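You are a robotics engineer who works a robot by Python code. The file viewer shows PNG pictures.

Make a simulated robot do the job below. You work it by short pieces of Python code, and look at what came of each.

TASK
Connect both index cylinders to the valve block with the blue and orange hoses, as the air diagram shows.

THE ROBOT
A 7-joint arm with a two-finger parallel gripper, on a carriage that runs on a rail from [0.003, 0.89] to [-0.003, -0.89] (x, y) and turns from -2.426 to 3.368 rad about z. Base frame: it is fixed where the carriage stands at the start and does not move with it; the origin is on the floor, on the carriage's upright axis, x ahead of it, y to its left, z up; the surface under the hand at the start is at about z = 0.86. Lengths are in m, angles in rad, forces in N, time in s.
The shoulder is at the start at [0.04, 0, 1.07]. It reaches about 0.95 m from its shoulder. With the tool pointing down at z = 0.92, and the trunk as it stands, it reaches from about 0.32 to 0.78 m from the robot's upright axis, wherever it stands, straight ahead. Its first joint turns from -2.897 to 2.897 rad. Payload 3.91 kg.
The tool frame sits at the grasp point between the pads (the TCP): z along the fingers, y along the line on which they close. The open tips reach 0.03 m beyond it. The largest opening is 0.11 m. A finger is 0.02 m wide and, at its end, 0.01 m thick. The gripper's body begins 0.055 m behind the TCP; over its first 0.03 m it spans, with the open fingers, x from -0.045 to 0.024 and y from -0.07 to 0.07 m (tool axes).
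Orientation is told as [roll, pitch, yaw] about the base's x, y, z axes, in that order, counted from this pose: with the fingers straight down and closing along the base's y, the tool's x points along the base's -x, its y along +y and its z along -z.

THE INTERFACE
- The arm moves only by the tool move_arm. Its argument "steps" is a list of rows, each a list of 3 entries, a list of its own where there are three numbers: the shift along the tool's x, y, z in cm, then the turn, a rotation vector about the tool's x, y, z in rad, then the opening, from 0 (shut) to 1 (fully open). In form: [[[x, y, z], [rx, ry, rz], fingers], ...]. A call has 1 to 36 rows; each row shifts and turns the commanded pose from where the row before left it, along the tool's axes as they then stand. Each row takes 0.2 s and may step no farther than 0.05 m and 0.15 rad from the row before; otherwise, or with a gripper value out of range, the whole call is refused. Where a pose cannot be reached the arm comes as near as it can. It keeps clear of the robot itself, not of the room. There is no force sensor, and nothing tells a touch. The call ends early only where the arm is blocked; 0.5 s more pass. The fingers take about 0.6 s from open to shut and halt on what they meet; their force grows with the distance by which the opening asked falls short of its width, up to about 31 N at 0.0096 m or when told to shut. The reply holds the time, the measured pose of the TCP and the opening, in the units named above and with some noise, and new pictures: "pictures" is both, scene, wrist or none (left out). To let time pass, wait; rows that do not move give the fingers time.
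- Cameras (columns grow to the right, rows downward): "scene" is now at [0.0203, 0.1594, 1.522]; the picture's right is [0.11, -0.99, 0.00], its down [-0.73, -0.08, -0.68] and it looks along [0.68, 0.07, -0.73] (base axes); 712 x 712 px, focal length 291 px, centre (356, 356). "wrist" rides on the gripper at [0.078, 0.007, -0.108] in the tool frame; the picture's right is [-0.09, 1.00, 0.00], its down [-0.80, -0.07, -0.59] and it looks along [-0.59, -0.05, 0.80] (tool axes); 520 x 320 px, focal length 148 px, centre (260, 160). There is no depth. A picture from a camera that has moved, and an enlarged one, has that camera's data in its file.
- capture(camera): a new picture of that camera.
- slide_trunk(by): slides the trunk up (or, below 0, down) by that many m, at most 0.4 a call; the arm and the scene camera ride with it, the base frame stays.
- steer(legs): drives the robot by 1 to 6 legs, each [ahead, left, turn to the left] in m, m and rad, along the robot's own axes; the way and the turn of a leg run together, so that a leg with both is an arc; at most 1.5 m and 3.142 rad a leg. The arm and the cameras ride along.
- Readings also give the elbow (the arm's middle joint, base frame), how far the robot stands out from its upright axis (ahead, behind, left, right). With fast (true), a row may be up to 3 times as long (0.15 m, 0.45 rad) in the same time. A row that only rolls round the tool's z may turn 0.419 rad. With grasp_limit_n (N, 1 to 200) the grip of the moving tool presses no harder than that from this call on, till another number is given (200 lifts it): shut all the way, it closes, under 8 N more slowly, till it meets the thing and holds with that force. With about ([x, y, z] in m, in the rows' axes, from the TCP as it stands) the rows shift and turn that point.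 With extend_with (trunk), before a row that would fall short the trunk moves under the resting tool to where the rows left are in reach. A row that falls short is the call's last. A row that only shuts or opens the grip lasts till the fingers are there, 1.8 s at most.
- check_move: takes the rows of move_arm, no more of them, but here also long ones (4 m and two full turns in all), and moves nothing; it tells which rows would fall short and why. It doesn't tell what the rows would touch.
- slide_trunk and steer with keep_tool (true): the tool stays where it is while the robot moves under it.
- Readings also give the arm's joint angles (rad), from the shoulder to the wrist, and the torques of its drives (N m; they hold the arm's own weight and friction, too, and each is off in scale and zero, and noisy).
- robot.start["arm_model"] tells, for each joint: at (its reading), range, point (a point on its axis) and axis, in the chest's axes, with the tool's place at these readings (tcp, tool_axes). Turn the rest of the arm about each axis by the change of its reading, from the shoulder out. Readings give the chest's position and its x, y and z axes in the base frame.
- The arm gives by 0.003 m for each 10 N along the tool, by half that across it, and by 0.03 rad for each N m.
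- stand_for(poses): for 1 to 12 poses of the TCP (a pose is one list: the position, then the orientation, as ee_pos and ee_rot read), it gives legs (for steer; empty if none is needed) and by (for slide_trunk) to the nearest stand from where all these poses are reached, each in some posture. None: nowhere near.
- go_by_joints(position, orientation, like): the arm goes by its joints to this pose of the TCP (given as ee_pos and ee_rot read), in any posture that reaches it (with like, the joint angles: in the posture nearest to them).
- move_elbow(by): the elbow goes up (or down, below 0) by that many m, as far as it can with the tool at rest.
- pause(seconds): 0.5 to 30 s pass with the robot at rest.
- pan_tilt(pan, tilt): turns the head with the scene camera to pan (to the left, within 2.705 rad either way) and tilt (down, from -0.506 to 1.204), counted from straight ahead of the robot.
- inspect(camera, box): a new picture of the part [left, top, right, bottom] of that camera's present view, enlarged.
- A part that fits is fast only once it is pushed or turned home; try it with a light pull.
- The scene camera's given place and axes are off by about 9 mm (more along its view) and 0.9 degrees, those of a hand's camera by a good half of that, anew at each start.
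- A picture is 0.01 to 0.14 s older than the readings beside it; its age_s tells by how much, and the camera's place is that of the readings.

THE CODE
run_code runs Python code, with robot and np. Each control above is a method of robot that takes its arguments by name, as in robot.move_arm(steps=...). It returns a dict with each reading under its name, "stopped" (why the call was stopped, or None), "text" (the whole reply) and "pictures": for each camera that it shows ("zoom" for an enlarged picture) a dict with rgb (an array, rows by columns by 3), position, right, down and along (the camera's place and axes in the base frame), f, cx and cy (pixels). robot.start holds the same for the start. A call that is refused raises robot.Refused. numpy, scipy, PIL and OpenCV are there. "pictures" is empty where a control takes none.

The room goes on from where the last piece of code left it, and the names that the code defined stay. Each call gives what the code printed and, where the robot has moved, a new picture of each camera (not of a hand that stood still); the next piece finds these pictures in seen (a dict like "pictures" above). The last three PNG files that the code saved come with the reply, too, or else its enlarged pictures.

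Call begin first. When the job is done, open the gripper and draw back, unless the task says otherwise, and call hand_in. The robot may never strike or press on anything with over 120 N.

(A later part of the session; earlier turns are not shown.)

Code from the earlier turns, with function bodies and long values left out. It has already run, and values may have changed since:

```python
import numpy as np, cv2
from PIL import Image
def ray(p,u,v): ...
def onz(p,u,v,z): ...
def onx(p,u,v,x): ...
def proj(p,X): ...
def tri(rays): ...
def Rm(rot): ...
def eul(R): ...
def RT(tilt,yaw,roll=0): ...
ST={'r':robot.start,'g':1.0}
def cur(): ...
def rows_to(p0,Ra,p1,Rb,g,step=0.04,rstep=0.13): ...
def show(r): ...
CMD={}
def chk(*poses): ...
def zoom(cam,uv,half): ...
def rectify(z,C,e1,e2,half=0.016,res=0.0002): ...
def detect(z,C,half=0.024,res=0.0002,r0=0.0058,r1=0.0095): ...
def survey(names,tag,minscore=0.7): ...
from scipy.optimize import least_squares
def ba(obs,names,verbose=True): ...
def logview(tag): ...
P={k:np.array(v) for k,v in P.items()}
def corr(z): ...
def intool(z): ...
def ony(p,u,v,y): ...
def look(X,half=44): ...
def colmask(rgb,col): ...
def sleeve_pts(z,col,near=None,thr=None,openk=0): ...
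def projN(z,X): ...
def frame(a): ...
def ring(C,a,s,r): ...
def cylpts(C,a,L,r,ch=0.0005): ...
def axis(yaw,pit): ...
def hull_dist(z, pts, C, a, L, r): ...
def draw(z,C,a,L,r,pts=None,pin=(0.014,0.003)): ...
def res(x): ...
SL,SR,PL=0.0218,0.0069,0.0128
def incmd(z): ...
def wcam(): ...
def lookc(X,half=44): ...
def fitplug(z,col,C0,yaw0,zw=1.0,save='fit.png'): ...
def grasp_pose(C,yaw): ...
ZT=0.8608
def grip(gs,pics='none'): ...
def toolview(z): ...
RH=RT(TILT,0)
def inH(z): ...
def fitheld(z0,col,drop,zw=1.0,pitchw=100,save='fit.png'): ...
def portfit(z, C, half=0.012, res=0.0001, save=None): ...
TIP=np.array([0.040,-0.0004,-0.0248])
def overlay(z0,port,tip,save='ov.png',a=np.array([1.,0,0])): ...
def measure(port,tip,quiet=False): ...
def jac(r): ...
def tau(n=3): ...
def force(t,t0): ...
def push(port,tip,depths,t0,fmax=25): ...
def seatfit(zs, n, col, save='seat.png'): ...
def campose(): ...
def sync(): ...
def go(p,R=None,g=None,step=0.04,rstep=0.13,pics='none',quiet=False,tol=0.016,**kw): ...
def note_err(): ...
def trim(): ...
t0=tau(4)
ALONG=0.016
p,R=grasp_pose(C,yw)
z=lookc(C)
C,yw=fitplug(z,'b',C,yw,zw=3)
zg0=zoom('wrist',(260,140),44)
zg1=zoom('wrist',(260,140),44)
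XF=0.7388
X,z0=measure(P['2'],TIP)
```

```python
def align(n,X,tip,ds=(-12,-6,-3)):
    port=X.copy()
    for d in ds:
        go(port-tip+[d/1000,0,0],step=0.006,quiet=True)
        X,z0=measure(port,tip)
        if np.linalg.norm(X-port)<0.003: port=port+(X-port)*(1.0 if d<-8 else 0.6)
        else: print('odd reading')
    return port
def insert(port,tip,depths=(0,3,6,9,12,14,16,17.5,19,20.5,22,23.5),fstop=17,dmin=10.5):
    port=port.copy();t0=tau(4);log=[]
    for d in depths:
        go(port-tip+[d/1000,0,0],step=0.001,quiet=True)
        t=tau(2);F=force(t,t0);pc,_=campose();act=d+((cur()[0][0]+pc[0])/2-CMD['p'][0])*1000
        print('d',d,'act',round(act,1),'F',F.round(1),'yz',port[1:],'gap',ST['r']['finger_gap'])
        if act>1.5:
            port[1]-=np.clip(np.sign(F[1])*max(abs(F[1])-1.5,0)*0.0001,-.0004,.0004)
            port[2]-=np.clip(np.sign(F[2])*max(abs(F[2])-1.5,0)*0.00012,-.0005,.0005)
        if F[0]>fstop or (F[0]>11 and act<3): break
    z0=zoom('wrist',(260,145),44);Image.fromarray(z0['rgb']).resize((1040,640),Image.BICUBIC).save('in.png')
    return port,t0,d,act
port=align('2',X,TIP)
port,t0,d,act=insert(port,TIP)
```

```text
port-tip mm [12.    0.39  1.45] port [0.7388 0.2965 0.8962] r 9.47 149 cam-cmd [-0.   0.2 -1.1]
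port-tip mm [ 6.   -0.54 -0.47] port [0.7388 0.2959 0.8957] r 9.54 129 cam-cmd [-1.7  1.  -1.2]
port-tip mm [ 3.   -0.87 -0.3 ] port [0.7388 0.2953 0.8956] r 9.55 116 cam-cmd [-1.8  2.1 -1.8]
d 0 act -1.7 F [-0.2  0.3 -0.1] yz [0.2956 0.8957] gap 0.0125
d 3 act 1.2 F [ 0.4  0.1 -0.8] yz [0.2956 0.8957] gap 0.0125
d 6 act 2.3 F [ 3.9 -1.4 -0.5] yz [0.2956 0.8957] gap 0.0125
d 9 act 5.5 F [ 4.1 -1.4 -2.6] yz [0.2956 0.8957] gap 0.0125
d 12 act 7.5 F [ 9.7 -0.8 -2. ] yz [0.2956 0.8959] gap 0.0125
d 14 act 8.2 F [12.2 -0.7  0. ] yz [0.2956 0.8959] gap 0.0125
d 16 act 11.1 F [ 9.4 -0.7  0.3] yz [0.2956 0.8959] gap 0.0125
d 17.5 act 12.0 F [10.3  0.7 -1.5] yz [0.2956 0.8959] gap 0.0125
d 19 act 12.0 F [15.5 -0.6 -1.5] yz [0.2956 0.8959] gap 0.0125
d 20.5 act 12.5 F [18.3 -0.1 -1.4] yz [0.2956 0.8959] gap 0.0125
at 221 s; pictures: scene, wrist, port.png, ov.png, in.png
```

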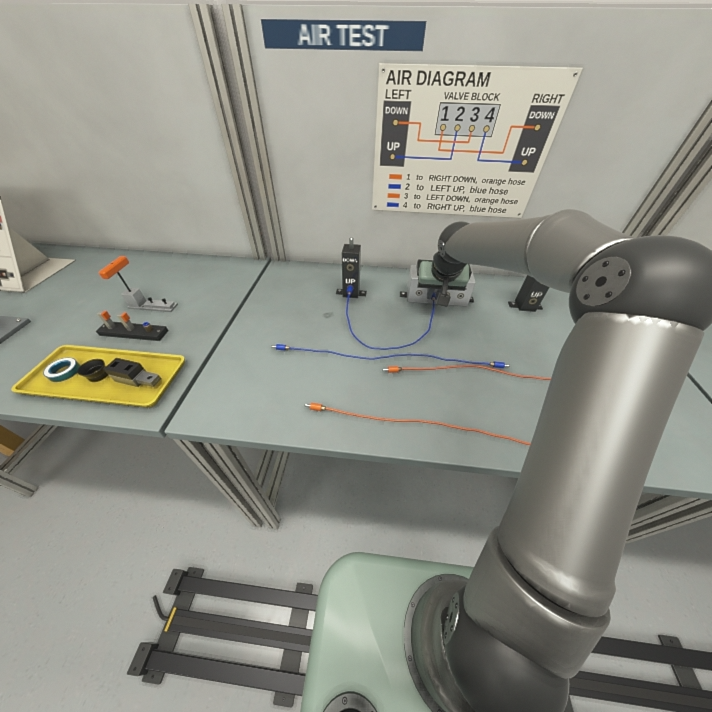

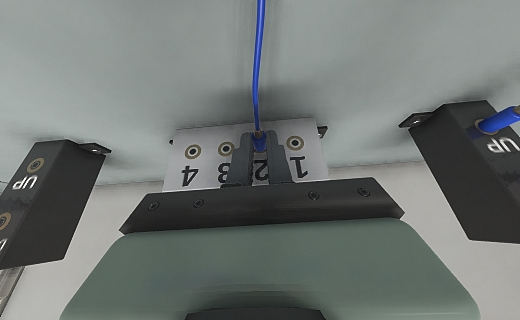

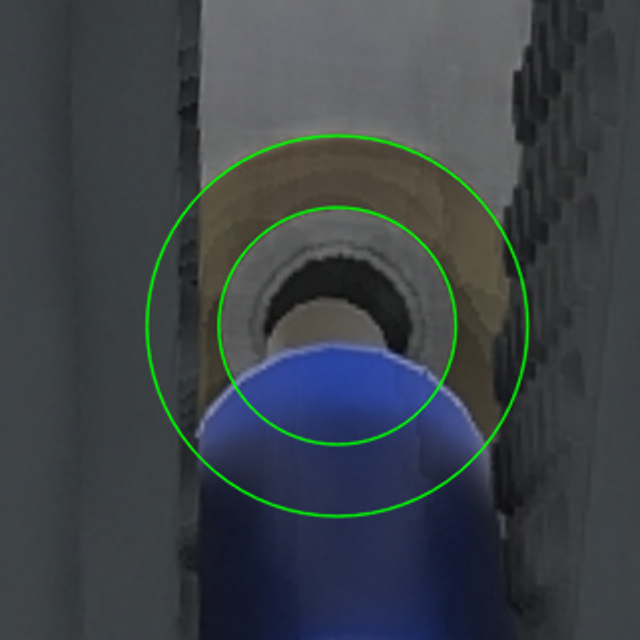

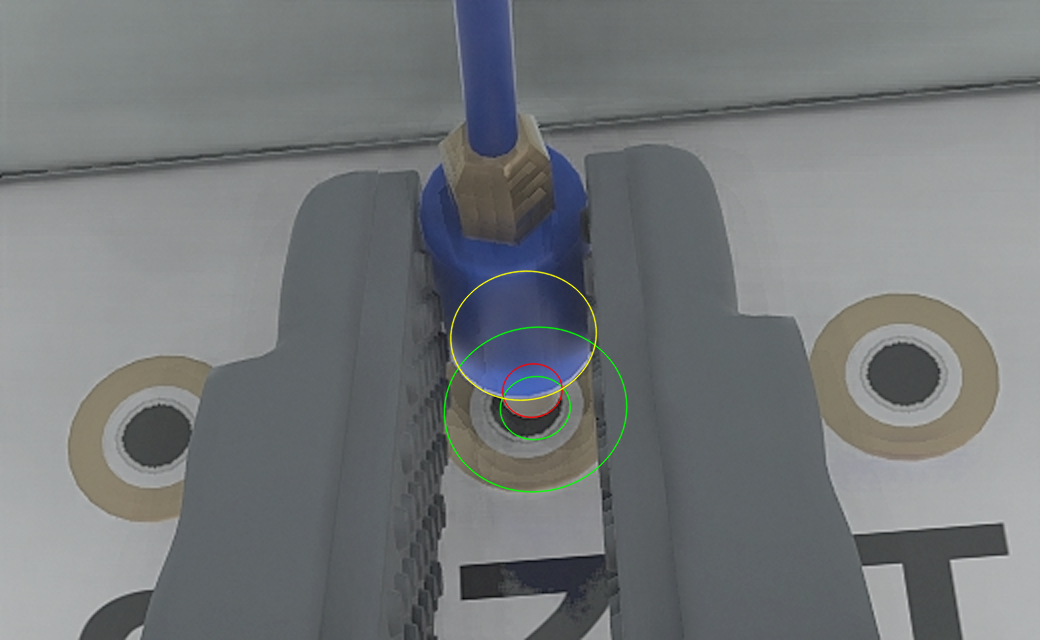

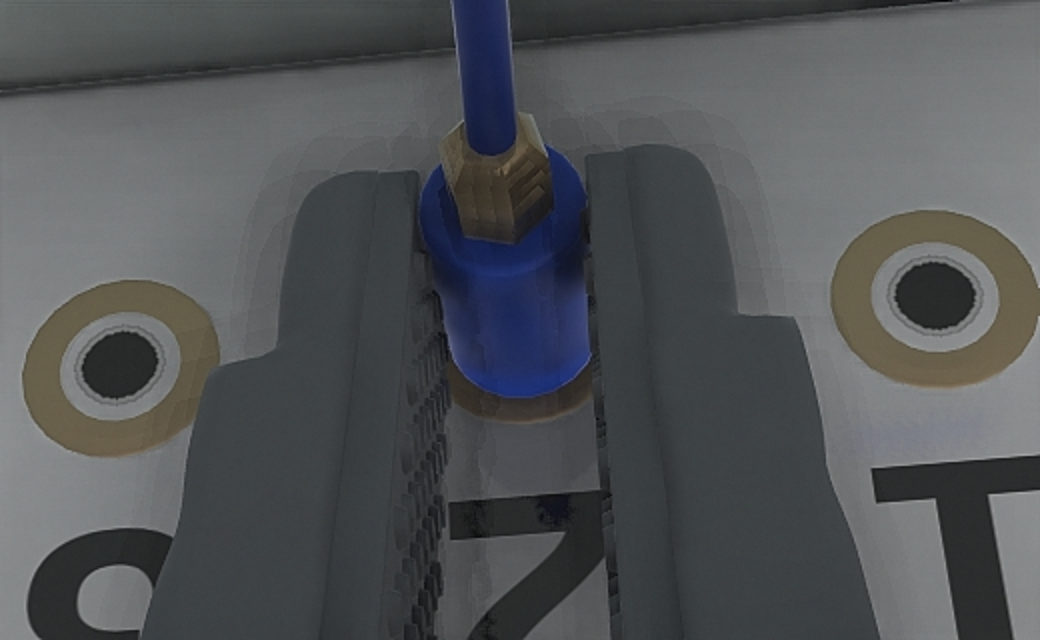

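```python
def release(port,tip,t0,d,act,g=0.27):
    push(port,tip,[d+1,act+4.5],t0,50)
    grip([0.1,0.14,0.2,g,g,g])
    go(CMD['p']+[-0.012,0,0.022],step=0.012,quiet=True)
    go(CMD['p']+[-0.02,0,0.04],step=0.025,quiet=True)
release(port,TIP,t0,d,act)
P['2'][1:]=port[1:]
go([0.67,0.25,1.02],RT(5,45),g=0.9);robot.pause(seconds=0.5)
zA=lookc(P['2']-[0.01,0,0]);Image.fromarray(zA['rgb'][60:260,135:385]).resize((1000,800),Image.BICUBIC).save('gap.png')
try: seatfit([zA],'2','b')
except Exception as e: print(e)
```

```text
d 21.5 F [21.2 -1.  -1.8] ee-cmd [-8.9  1.1 -0.6] cam-cmd [-7.3  0.6  1.6] gap 0.0125
d 16.985169657390585 F [ 7.1 -0.9  1.1] ee-cmd [-4.6  1.1 -0.8] cam-cmd [-4.2  1.3 -0.5] gap 0.0125
gap 0.03 None
pos [0.6673 0.2514 1.0185] rot [-0.2 -4.9 45.3] gap 0.099 q [ 0.46  0.74  0.82  1.   -0.47  1.52 -0.59] err [-2.7  1.4 -1.5] [-0.21 -0.03  0.25]
ring [0.7388 0.297  0.8955] 9.27 34
2 front offset mm [ 0.47  0.25 -0.17] yaw,pitch [ 0.  -0.2]
at 230 s; pictures: scene, wrist, gap.png, seat.png
```

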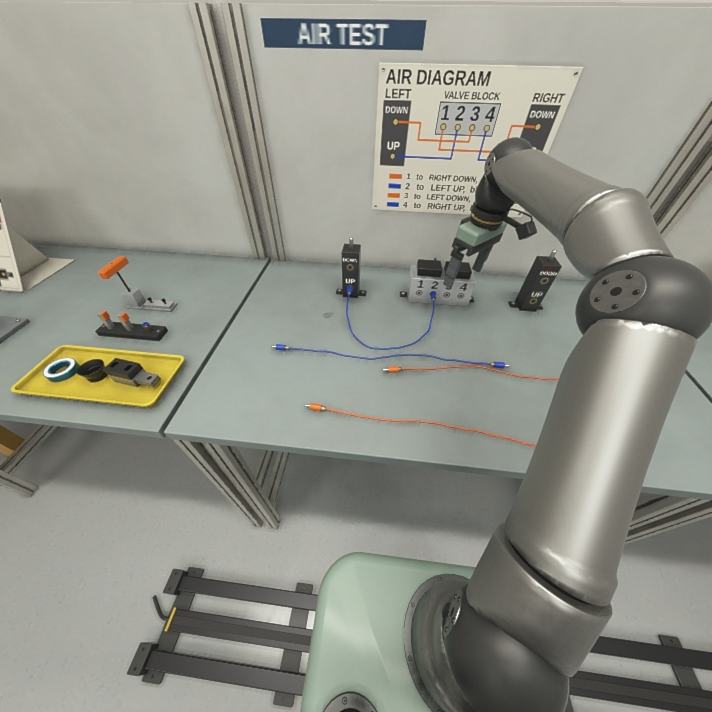

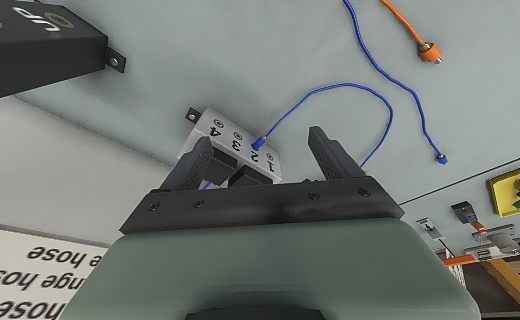

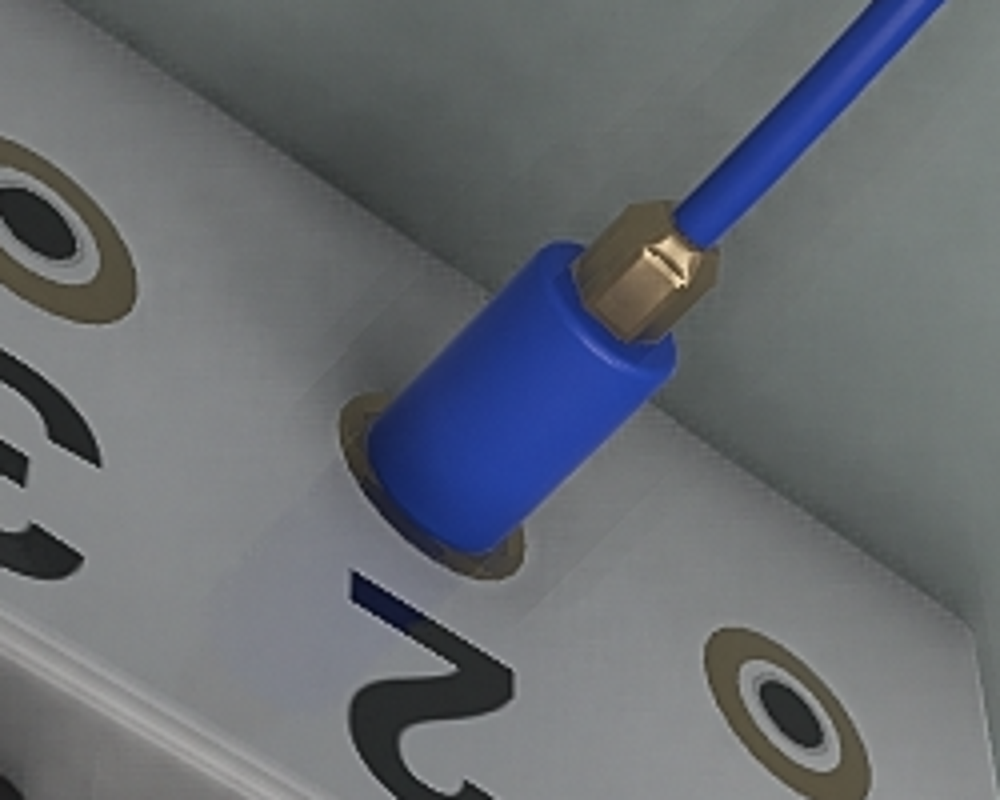

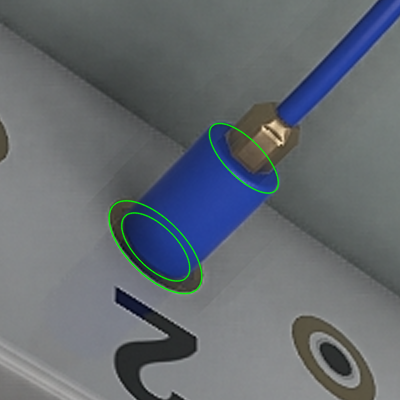

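```python
go([0.56,0.22,1.02],RT(5,-20),g=0.6)
go([0.505,0.17,0.98],RT(10,-90),g=0.5);note_err()
C=np.array([0.51,0.16,0.868]);yw=np.radians(-92)
z=lookc(C,60);C,yw=fitplug(z,'b',C,yw)
```

```text
pos [0.5583 0.2201 1.018 ] rot [ -0.1  -5.  -19.9] gap 0.0662 q [ 0.6   0.34  0.65  1.52 -0.25  1.26  0.42] err [-1.7  0.1 -2. ] [-0.12 -0.    0.11]
pos [0.5041 0.1691 0.9778] rot [  0.   -9.9 -90. ] gap 0.0552 q [ 0.5   0.24  0.41  1.74 -0.29  1.18  1.57] err [-0.9 -0.9 -2.2] [ 0.09 -0.   -0.01]
plug [0.5126 0.1572 0.8678] yaw -91.94 medres 0.25 cam-cmd [-1.4 -0.4 -0.8]
at 236 s; pictures: scene, wrist, fit.png
```

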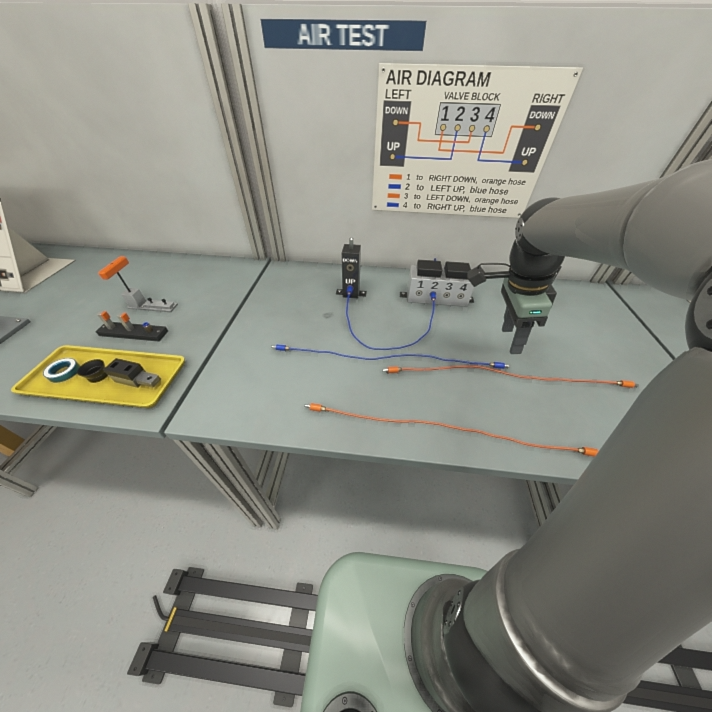

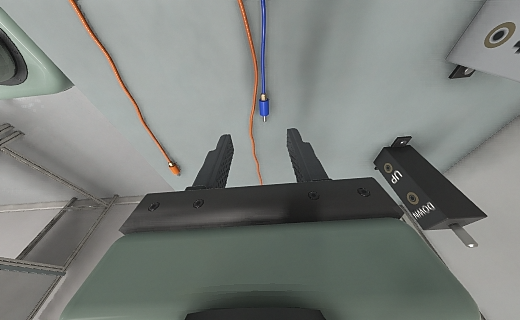

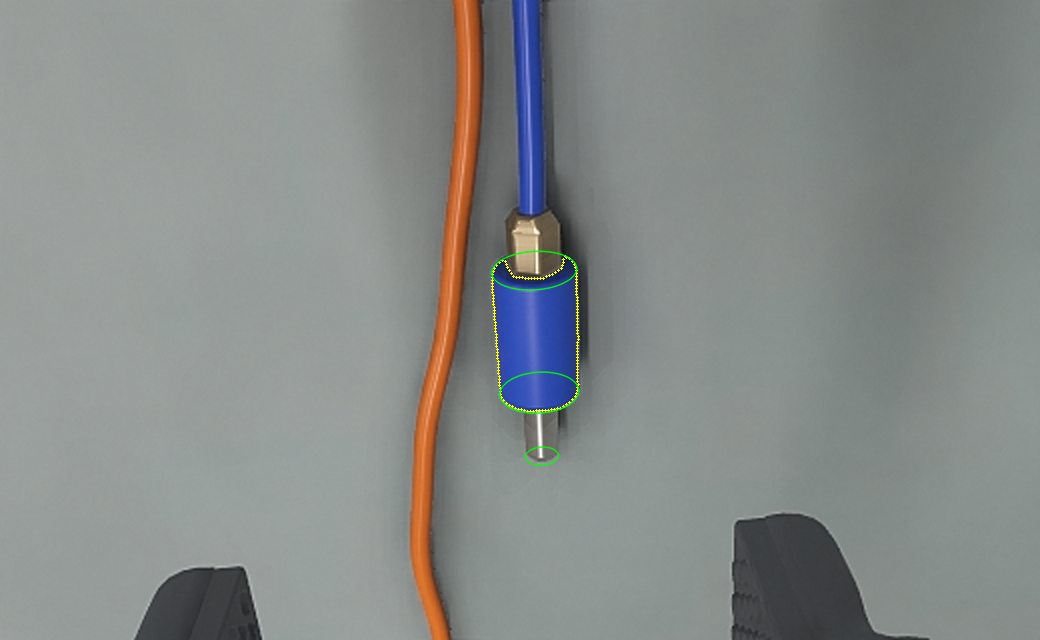

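```python
for uv in [(467,50),(455,250),(440,370),(422,480),(422,560),(440,635)]: print(onz(z,uv[0]/2,uv[1]/2,0.863))
H=onz(z,422/2,520/2,0.863)
R=RT(15,-92)
pl=np.array([H[0],H[1]+0.0,0.8608+0.0316+0.001])   # lowest tip corner 1 mm above the table
go(pl+[0,0,0.03],R,g=0.15);robot.pause(seconds=0.6)
zz=lookc(H)
print(proj(zz,H),CMD['p'])
```

```text
[0.5056 0.2    0.863 ]
[0.5003 0.1707 0.863 ]
[0.4952 0.1498 0.863 ]
[0.489  0.1278 0.863 ]
[0.4864 0.1095 0.863 ]
[0.4875 0.09   0.863 ]
pos [0.4847 0.119  0.9221] rot [  0.2 -15.  -91.8] gap 0.0161 q [ 0.57  0.28  0.39  1.87 -0.43  1.01  1.63] err [-3.   0.1 -1.3] [-0.02 -0.17  0.2 ]
[260.1214 160.0849] [0.4877 0.1189 0.9234]
at 237 s; pictures: scene, wrist, 648_zoom.png
```

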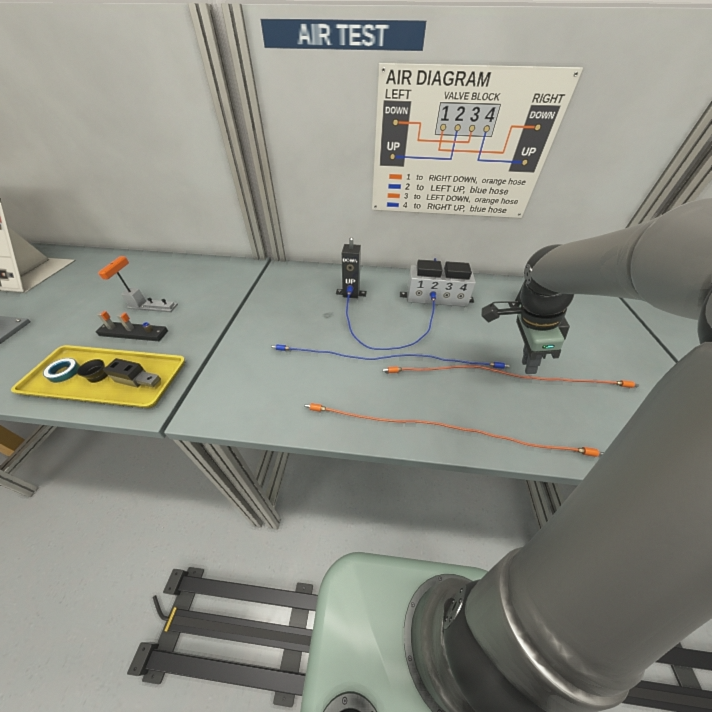

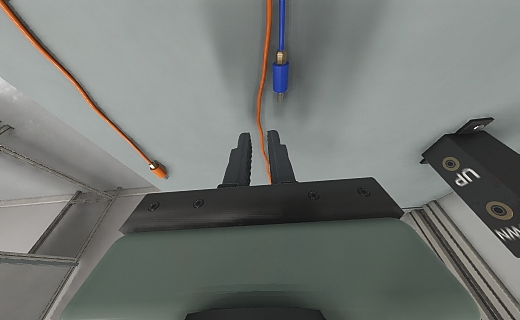

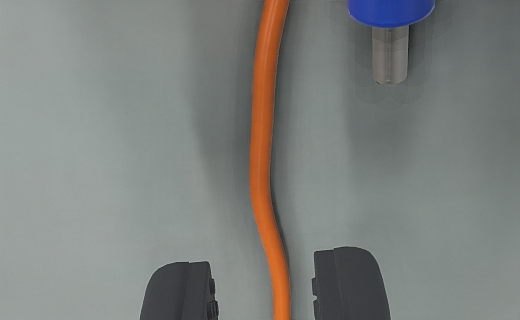

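```python
note_err()
go(pl+[0,0,0.0012],R,step=0.012)
go(pl+[-0.045,0.004,0.0012],R,step=0.008)
go(pl+[-0.043,0.004,0.04],R,step=0.015);note_err()
p,R=grasp_pose(C,yw)
go(p+[0,0,0.045],R,g=0.3);note_err();trim()
go(p+[0,0,0.03],R);robot.pause(seconds=0.5)
z=lookc(C);C,yw=fitplug(z,'b',C,yw,zw=3)
```

```text
pos [0.4855 0.12   0.8929] rot [  0.2 -15.  -91.8] gap 0.0161 q [ 0.55  0.31  0.37  1.91 -0.46  0.95  1.68] err [-2.2  1.1 -1.7] [-0.02 -0.17  0.2 ]
pos [0.4417 0.1216 0.8929] rot [  0.2 -15.  -91.8] gap 0.0161 q [ 0.58  0.2   0.36  2.05 -0.43  0.89  1.64] err [-1.  -1.3 -1.7] [-0.02 -0.17  0.2 ]
pos [0.4414 0.1224 0.9324] rot [  0.2 -15.  -91.8] gap 0.0161 q [ 0.58  0.15  0.36  1.99 -0.38  0.98  1.58] err [-3.3 -0.5 -1. ] [-0.02 -0.17  0.2 ]
pos [0.5122 0.1715 0.9355] rot [  0.  -30.2 -91.9] gap 0.0335 q [ 0.32  0.32  0.37  1.83 -0.71  1.17  1.98] err [-1.  -1.7 -2.3] [-0.19  0.01  0.04]
trim [-1.7 -0.6 -1.3] [-0.04 -0.09  0.15] from [[-1.0, -0.5, -1.6], [-2.0, -0.3, -0.0], [-2.9, 0.0, -1.8], [-1.1, -1.6, -1.9]]
pos [0.513  0.173  0.9229] rot [ -0.1 -30.4 -91.8] gap 0.0335 q [ 0.31  0.34  0.37  1.84 -0.72  1.14  2.  ] err [-0.2 -0.2  0.1] [-0.36  0.06  0.13]
plug [0.5106 0.1595 0.8664] yaw -91.82 medres 0.64 cam-cmd [-0.  -0.  -0.9]
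at 245 s; pictures: scene, wrist, fit.png
```

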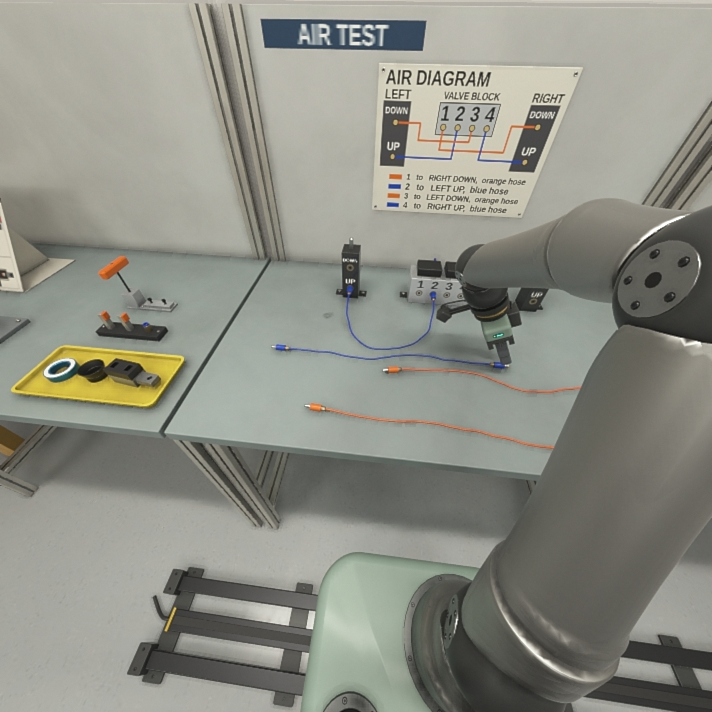

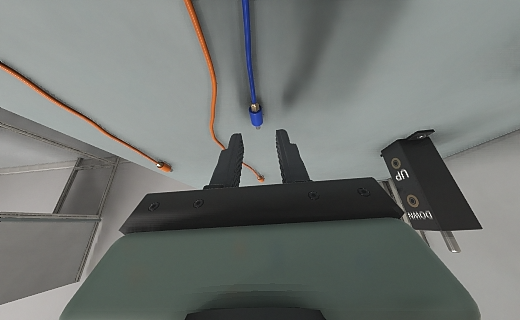

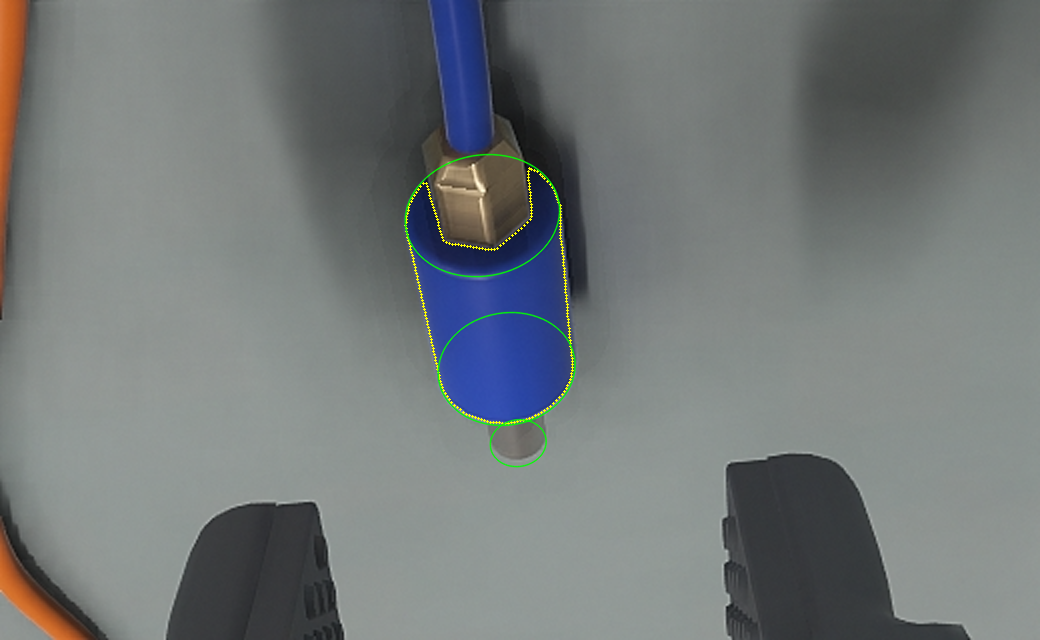

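```python
def fitplug(z,col,C0,yaw0,zp=None,save='fit.png'):
    if zp is None: zp=ZT+0.007
    uv=proj(z,C0)
    pts=sleeve_pts(z,col,near=(uv[0],uv[1],120))
    C1=onz(z,*(pts.max(0)+pts.min(0))/2,zp)
    def res(x): return hull_dist(z,pts[::3],np.r_[x[:2]/1000,zp],axis(x[2],0),SL*x[3],SR*x[3])
    best=None
    for dy in [0,-0.3,0.3]:
        s=least_squares(res,np.r_[C1[:2]*1000,yaw0+dy,1],loss='soft_l1',x_scale=[1,1,.05,.02],bounds=([-1e4,-1e4,-9,0.95],[1e4,1e4,9,1.05]))
        s=least_squares(res,s.x,loss='cauchy',f_scale=0.7,x_scale=[1,1,.05,.02],bounds=([-1e4,-1e4,-9,0.95],[1e4,1e4,9,1.05]))
        if best is None or s.cost<best.cost: best=s
    x=best.x;C=np.r_[x[:2]/1000,zp]
    if save: Image.fromarray(draw(z,C,axis(x[2],0),SL*x[3],SR*x[3],pts,(PL,0.003))).save(save)
    print('plug',C,'yaw',round(np.degrees(x[2]),2),'scale',x[3].round(3),'medres',np.median(np.abs(res(x))).round(2),'cam-cmd',(z['dpos']*1000).round(1))
    return C,x[2]
def pick(C,yw,col):
    z=lookc(C);C,yw=fitplug(z,col,C,yw)
    p,R=grasp_pose(C,yw)
    go(p+[0,0,0.003],R,step=0.012,quiet=True);t0=tau(3)
    zc_=None
    for dz in [1,0,-1,-2,-3,-4]:
        go(p+[0,0,dz/1000],R,quiet=True);F=force(tau(2),t0)
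        if F[2]<-1.8: zc_=CMD['p'][2]-F[2]/4500;break
    print('touch',dz,F.round(1),zc_)
    if zc_ is None or dz==1 and F[2]<-6: raise RuntimeError('touch odd')
    zg=zc_+0.001;p[2]=zg
    go(p+[0,0,0.0005],R,quiet=True);go(p,R,quiet=True)
    for it in range(3):
        robot.pause(seconds=0.5)
        z=lookc(C);C,yw=fitplug(z,col,C,yw,zp=zg-0.0248)
        d=C-CMD['p'];al=d@axis(yw,0);lat=d@axis(yw+np.pi/2,0);dy=np.degrees(yw)-np.degrees(eul(CMD['R'])[2]);dy=(dy+180)%360-180
        print(' along',round(al*1000,1),'lat',round(lat*1000,1),'dyaw',round(dy,1))
        if (abs(al-ALONG)<0.0009 and abs(lat)<0.0012 and abs(dy)<1.5) or it==2: break
        p,R=grasp_pose(C,yw);p[2]=zg;go(p,R,quiet=True)
    grip([0.22,0.18,0.15,0.12,0.08,0.0,0.0])
    zg0=zoom('wrist',(260,140),44)
    go(CMD['p']+[0,0,0.04],step=0.01);robot.pause(seconds=0.5)
    zg1=zoom('wrist',(260,140),44)
    Ch,ah=fitheld(zg0,col,0.0248,zw=3,pitchw=300)
    Image.fromarray(np.vstack([zg0['rgb'],zg1['rgb']])).save('held.png')
    return Ch+ah*(SL/2+PL)
tip=pick(C,yw,'b')
```

```text
plug [0.5107 0.1608 0.8678] yaw -91.85 scale 0.974 medres 0.47 cam-cmd [-0.  -0.  -0.9]
touch -3 [-0.3  0.  -3. ] 0.8904719198080171
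plug [0.5112 0.1572 0.8667] yaw -91.56 scale 0.975 medres 0.66 cam-cmd [-0.6  2.3  1.2]
 along 19.6 lat 0.5 dyaw 0.3
plug [0.5111 0.1559 0.8667] yaw -91.19 scale 0.988 medres 0.78 cam-cmd [ 1.5  0.3 -2. ]
 along 17.3 lat -0.1 dyaw 0.4
plug [0.5109 0.1567 0.8667] yaw -91.25 scale 0.986 medres 0.66 cam-cmd [-0.4  1.4 -1.2]
 along 15.2 lat -0.3 dyaw -0.1
gap 0.0124 None
pos [0.5108 0.173  0.9312] rot [  0.1 -30.3 -91.4] gap 0.0124 q [ 0.33  0.32  0.39  1.84 -0.72  1.16  1.99] err [-0.7  1.1 -0.3] [-0.25 -0.04 -0.17]
held [ 15.28  -0.32 -24.79] yaw,pitch [0.72 0.03] tip [ 38.98  -0.02 -24.78]
at 262 s; pictures: scene, wrist, fit.png, held.png
```

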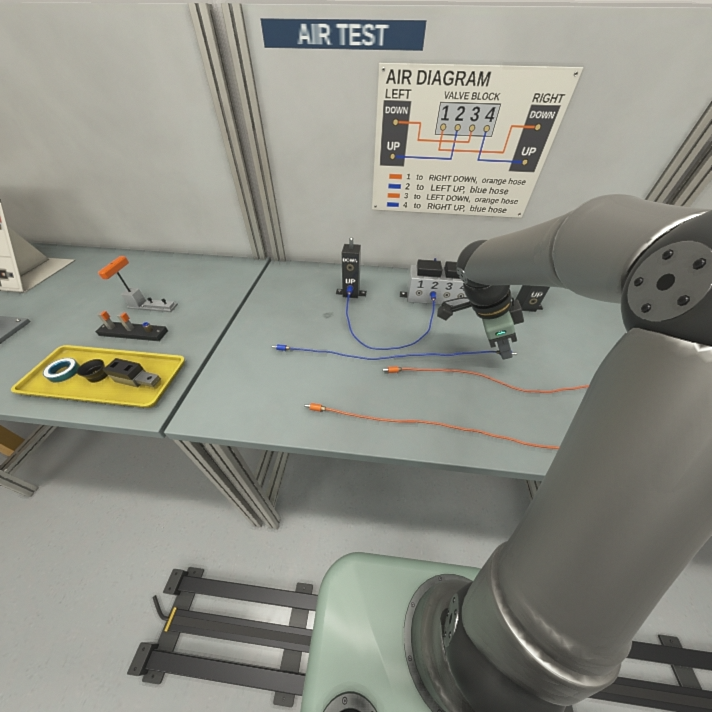

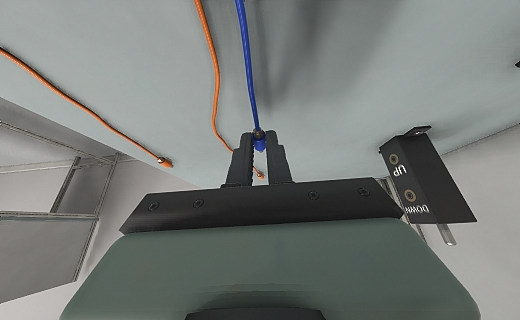

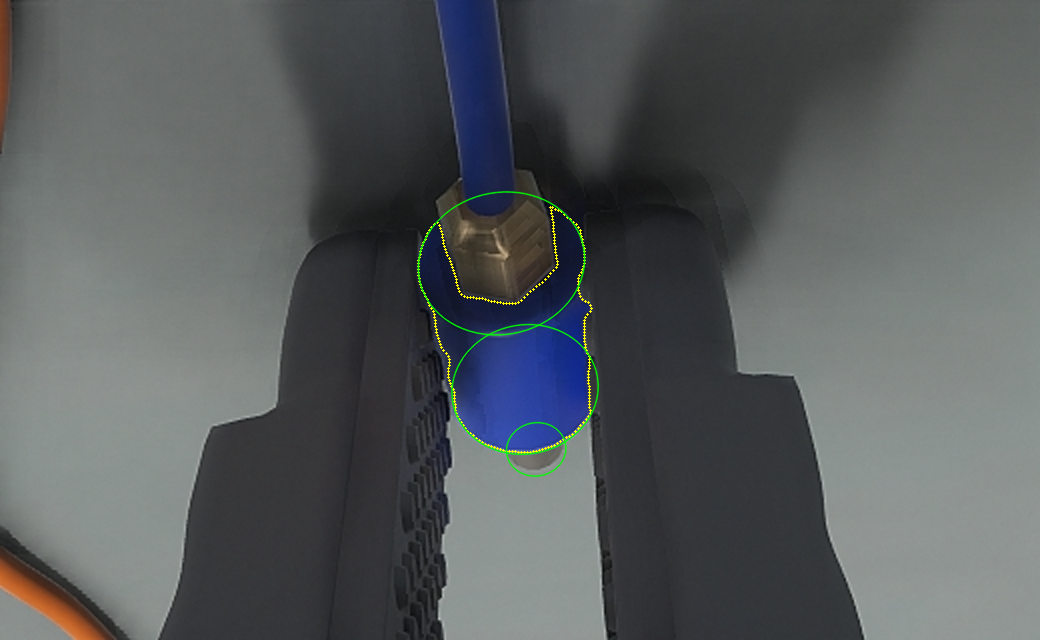

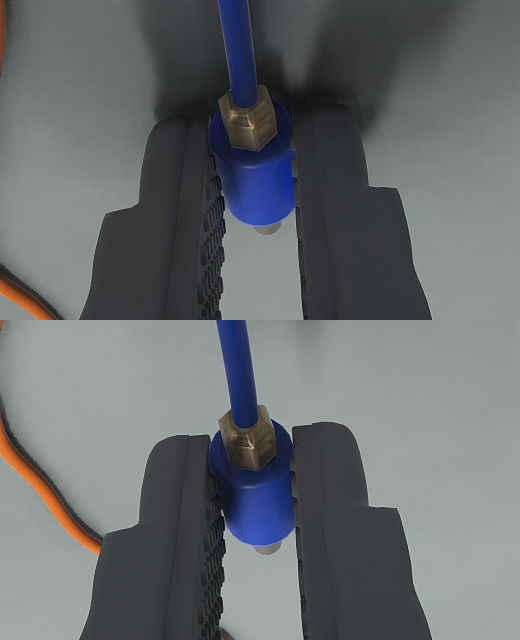

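```python
print(tip)
go([0.53,0.0,0.94],RT(30,-90),step=0.025)
go([0.56,-0.20,0.94],RT(30,-85),step=0.025)
robot.pause(seconds=0.5)
```

```text
[ 0.039  -0.     -0.0248]
pos [ 0.5303 -0.0005  0.9397] rot [ -0.1 -30.1 -90. ] gap 0.0124 q [ 0.58  0.43  0.3   1.65 -0.74  1.04  1.63] err [ 0.3 -0.5 -0.3] [-0.08  0.1  -0.01]
pos [ 0.5586 -0.2007  0.941 ] rot [  0.  -30.2 -85.1] gap 0.0124 q [ 0.79  0.73  0.28  1.14 -0.7   1.03  1.16] err [-1.4 -0.7  1. ] [-0.19 -0.02 -0.14]
at 267 s; pictures: scene, wrist
```

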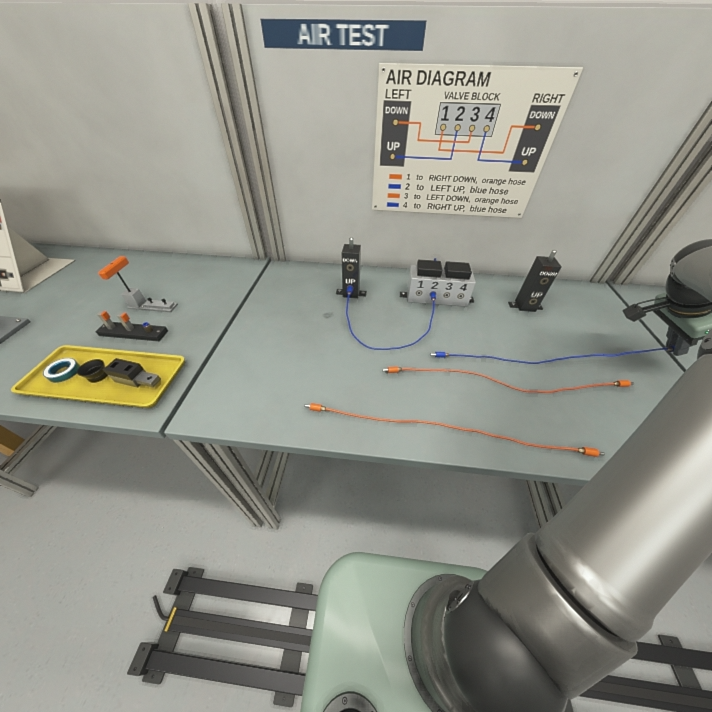

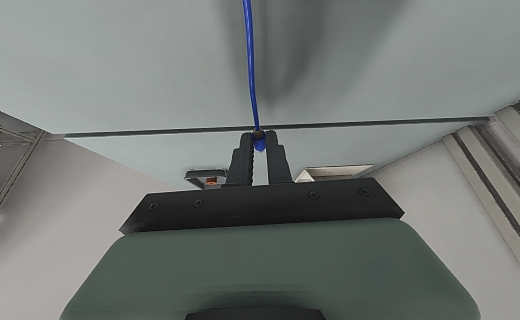

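```python
tip=np.array([0.039,-0.0002,-0.0248])
go([0.63,-0.14,0.94],RT(30,-35),step=0.02,rstep=0.1)
go([0.66,-0.05,0.94],RH,step=0.02,rstep=0.1)
go(P['RU']-tip+[-0.035,0,0.008],RH,step=0.02)
X,z0=measure(P['RU'],tip)
```

```text
pos [ 0.6293 -0.1398  0.9407] rot [  0.3 -30.  -35. ] gap 0.0124 q [ 0.99  0.76  0.66  1.22 -0.62  0.81  0.34] err [-0.7  0.2  0.7] [ 0.19 -0.16  0.19]
pos [ 0.6593 -0.0494  0.9395] rot [  0.2 -30.   -0.3] gap 0.0124 q [ 1.08  0.83  0.95  1.25 -0.55  0.86 -0.22] err [-0.7  0.6 -0.5] [ 0.15  0.03 -0.2 ]
pos [0.6649 0.0273 0.9284] rot [  0.2 -30.    0.1] gap 0.0124 q [ 1.02  0.75  0.94  1.43 -0.58  0.75 -0.06] err [ 0.1 -0.7  0.4] [ 0.15 -0.02  0.2 ]
port-tip mm [35.   -0.3  -9.43] port [0.7388 0.0275 0.8938] r 9.92 143 cam-cmd [-0.5 -0.5 -0.6]
at 273 s; pictures: scene, wrist, port.png, ov.png
```

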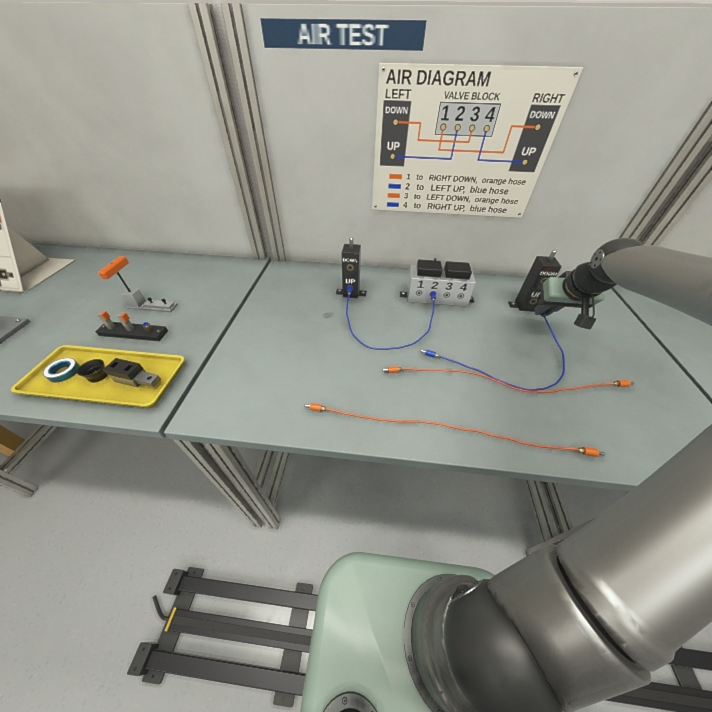

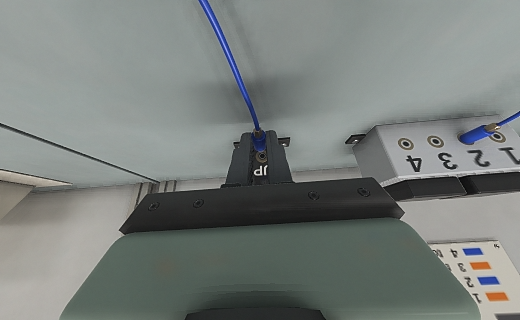

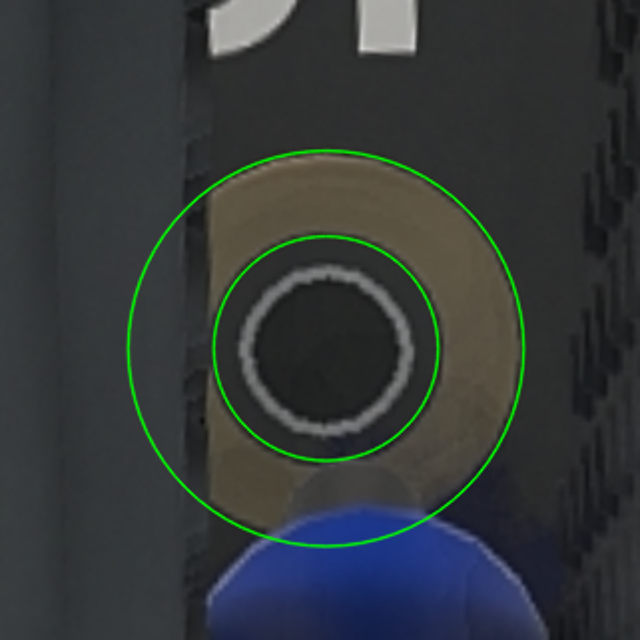

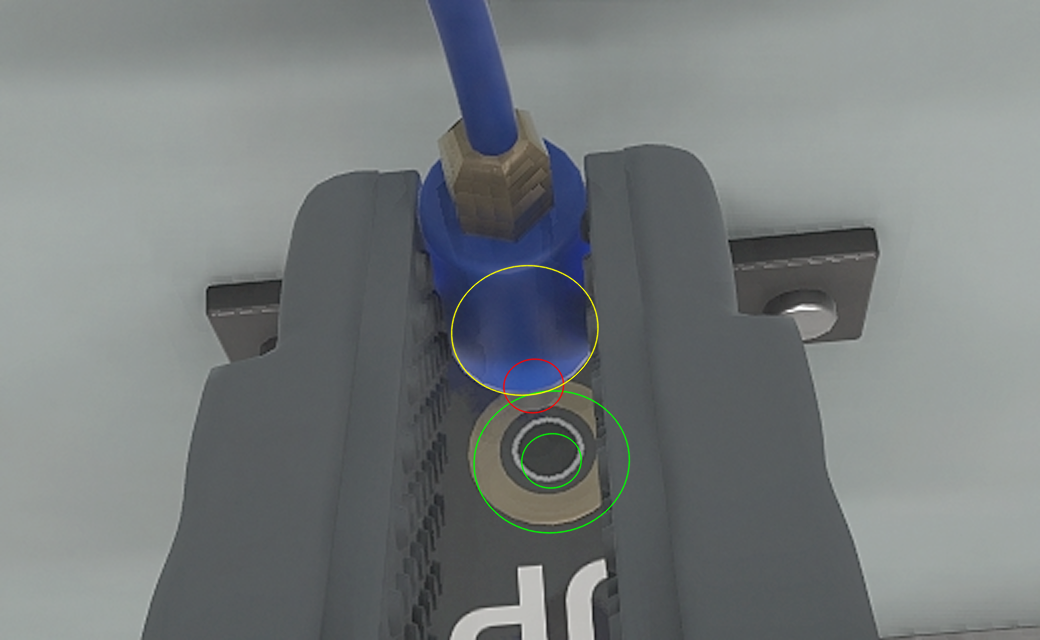

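```python
P['RU'][0]=P['RD'][0]=0.7373
X,z0=measure(P['RU'],tip)
port=align('RU',X,tip)
port,t0,d,act=insert(port,tip)
```

```text
port-tip mm [33.5  -0.23 -8.76] port [0.7373 0.0276 0.8944] r 9.85 141 cam-cmd [-0.5 -0.5 -0.6]
port-tip mm [12.    0.1   0.57] port [0.7373 0.0277 0.895 ] r 9.88 129 cam-cmd [ 0.5 -1.2 -1.7]
port-tip mm [ 6.   -0.13 -0.09] port [0.7373 0.0275 0.8949] r 9.89 109 cam-cmd [-1.3 -0.7 -1. ]
port-tip mm [ 3.   -0.48  0.01] port [0.7373 0.0271 0.895 ] r 9.94 106 cam-cmd [-0.  -0.6 -1.3]
d 0 act -0.3 F [-0.4  0.1  0.7] yz [0.0273 0.895 ] gap 0.0124
d 3 act 1.4 F [ 0.7  0.5 -2. ] yz [0.0273 0.895 ] gap 0.0124
d 6 act 3.3 F [ 3.3  0.7 -2.2] yz [0.0273 0.895 ] gap 0.0124
d 9 act 6.5 F [ 5.   0.8 -2.1] yz [0.0273 0.8951] gap 0.0124
d 12 act 8.4 F [10.3 -0.8 -2. ] yz [0.0273 0.8951] gap 0.0124
d 14 act 10.6 F [ 9.3 -1.  -1.8] yz [0.0273 0.8952] gap 0.0124
d 16 act 12.0 F [ 9.  -1.4  0.2] yz [0.0273 0.8952] gap 0.0124
d 17.5 act 12.5 F [12.5 -1.6  0.4] yz [0.0273 0.8952] gap 0.0124
d 19 act 13.4 F [15.5 -1.9  0.7] yz [0.0273 0.8952] gap 0.0124
d 20.5 act 13.2 F [21.9 -3.6 -0.8] yz [0.0274 0.8952] gap 0.0124
at 297 s; pictures: scene, wrist, port.png, ov.png, in.png
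```

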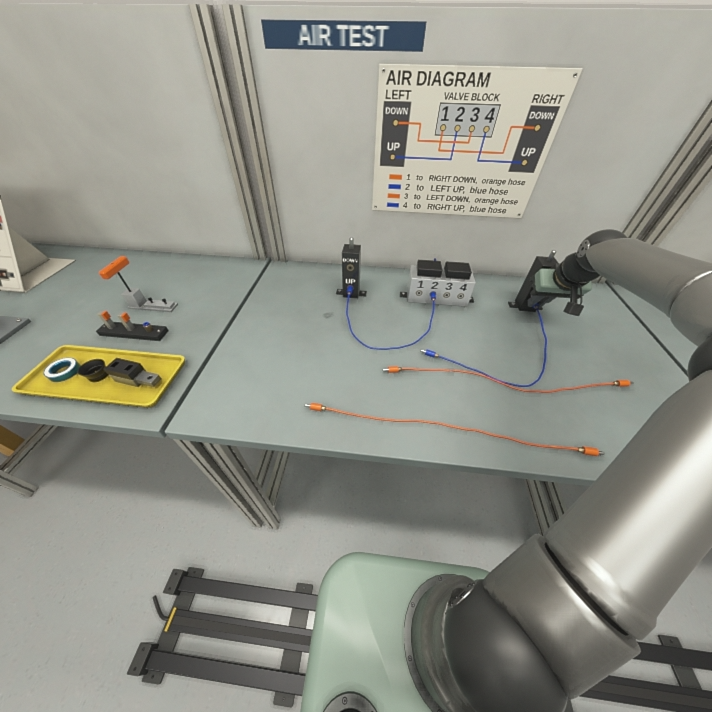

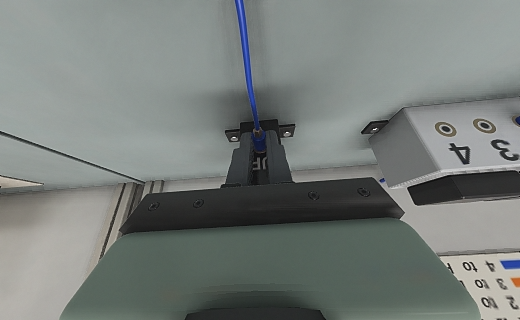

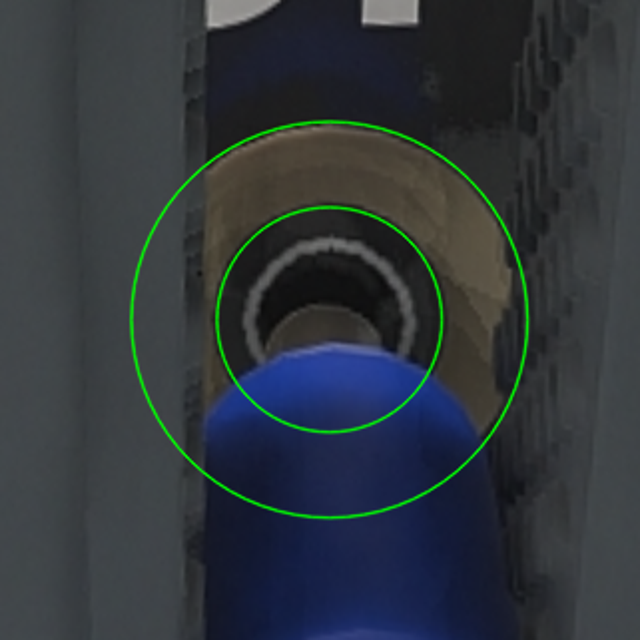

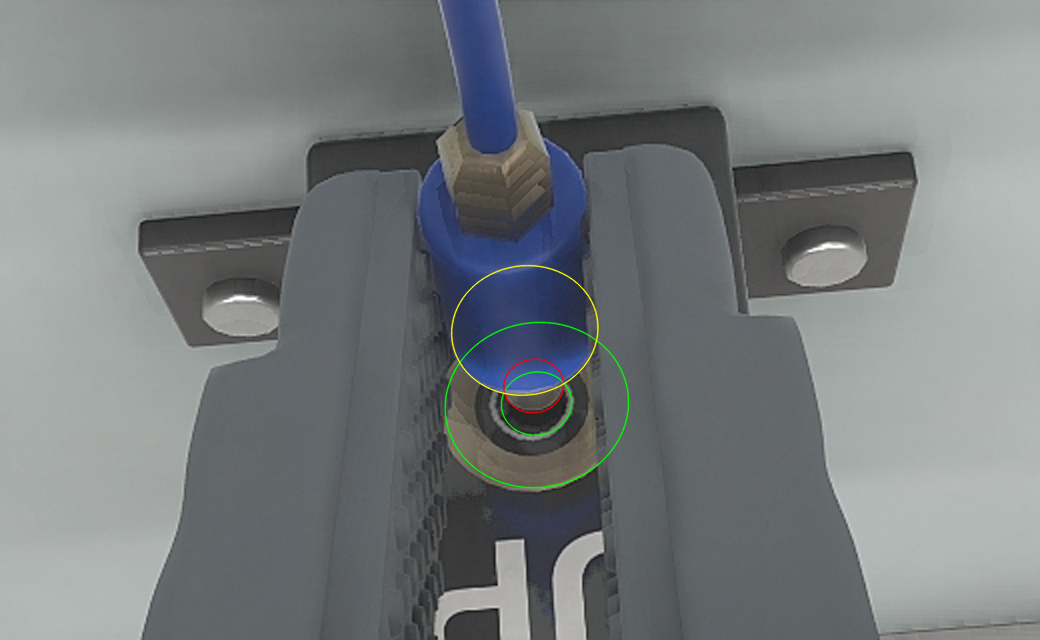

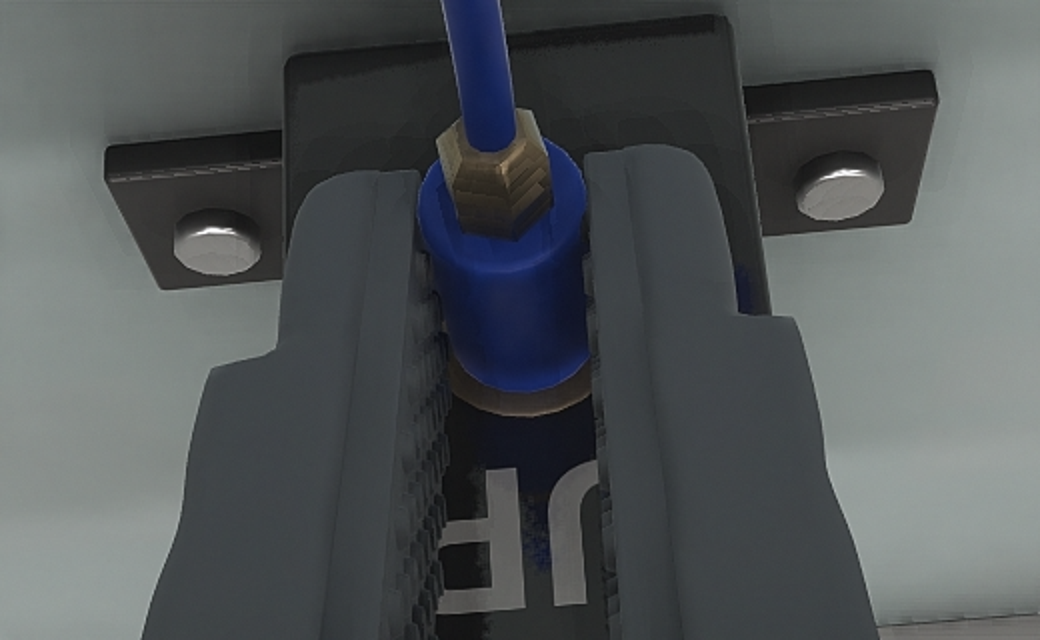

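```python
release(port,tip,t0,d-1,act)
P['RU'][1:]=port[1:];P['RD'][1]=port[1]
def check(n,col,pose):
    go(*pose,g=0.9);robot.pause(seconds=0.5)
    zA=lookc(P[n]-[0.01,0,0]);Image.fromarray(zA['rgb'][60:260,135:385]).resize((750,600),Image.BICUBIC).save('gap.png')
    try: seatfit([zA],n,col)
    except Exception as e: print(e)
check('RU','b',([0.665,0.08,1.02],RT(8,-50)))
sc=robot.capture(camera='scene')['pictures']['scene']
go([0.56,0.22,1.02],RT(8,10),g=0.6)
C=onz(sc,429,353,0.868)+[0.015,0,0];yw=np.radians(72)
go(C+[0,-0.01,0.11],RT(12,72),g=0.5);note_err()
z=lookc(C,60);C,yw=fitplug(z,'b',C,yw)
```

```text
d 20.5 F [21.9 -3.7 -0.4] ee-cmd [-6.9 -0.7 -1.2] cam-cmd [-6.5 -2.5  2.6] gap 0.0124
d 17.722268994743693 F [15.6 -1.8 -1.2] ee-cmd [-4.2 -0.6 -1.4] cam-cmd [-4.4 -1.6  1.5] gap 0.0124
gap 0.0299 None
pos [0.6638 0.0788 1.0188] rot [ -0.2  -8.1 -50.1] gap 0.0983 q [ 0.57  0.75  0.65  0.9  -0.53  1.5   0.79] err [-1.2 -1.2 -1.2] [-0.21  0.04 -0.1 ]
ring [0.7373 0.0274 0.8924] 9.77 20
RU front offset mm [-1.19  1.03  2.43] yaw,pitch [-0.2 -1.4]
pos [0.5601 0.2199 1.0186] rot [-0.2 -8.  10. ] gap 0.0657 q [ 0.89  0.42  1.03  1.56 -0.37  1.23  0.  ] err [ 0.1 -0.1 -1.4] [-0.23 -0.   -0.01]
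pos [0.5293 0.3057 0.9781] rot [ -0.2 -12.   72.2] gap 0.0545 q [ 1.    0.59  1.37  1.72 -0.44  1.19 -0.82] err [-0.8 -1.2  0.1] [-0.08 -0.15  0.21]
plug [0.5305 0.3132 0.8678] yaw 70.85 scale 0.987 medres 0.19 cam-cmd [-0.6 -1.1 -0.2]
at 311 s; pictures: scene, wrist, gap.png, seat.png, fit.png
```

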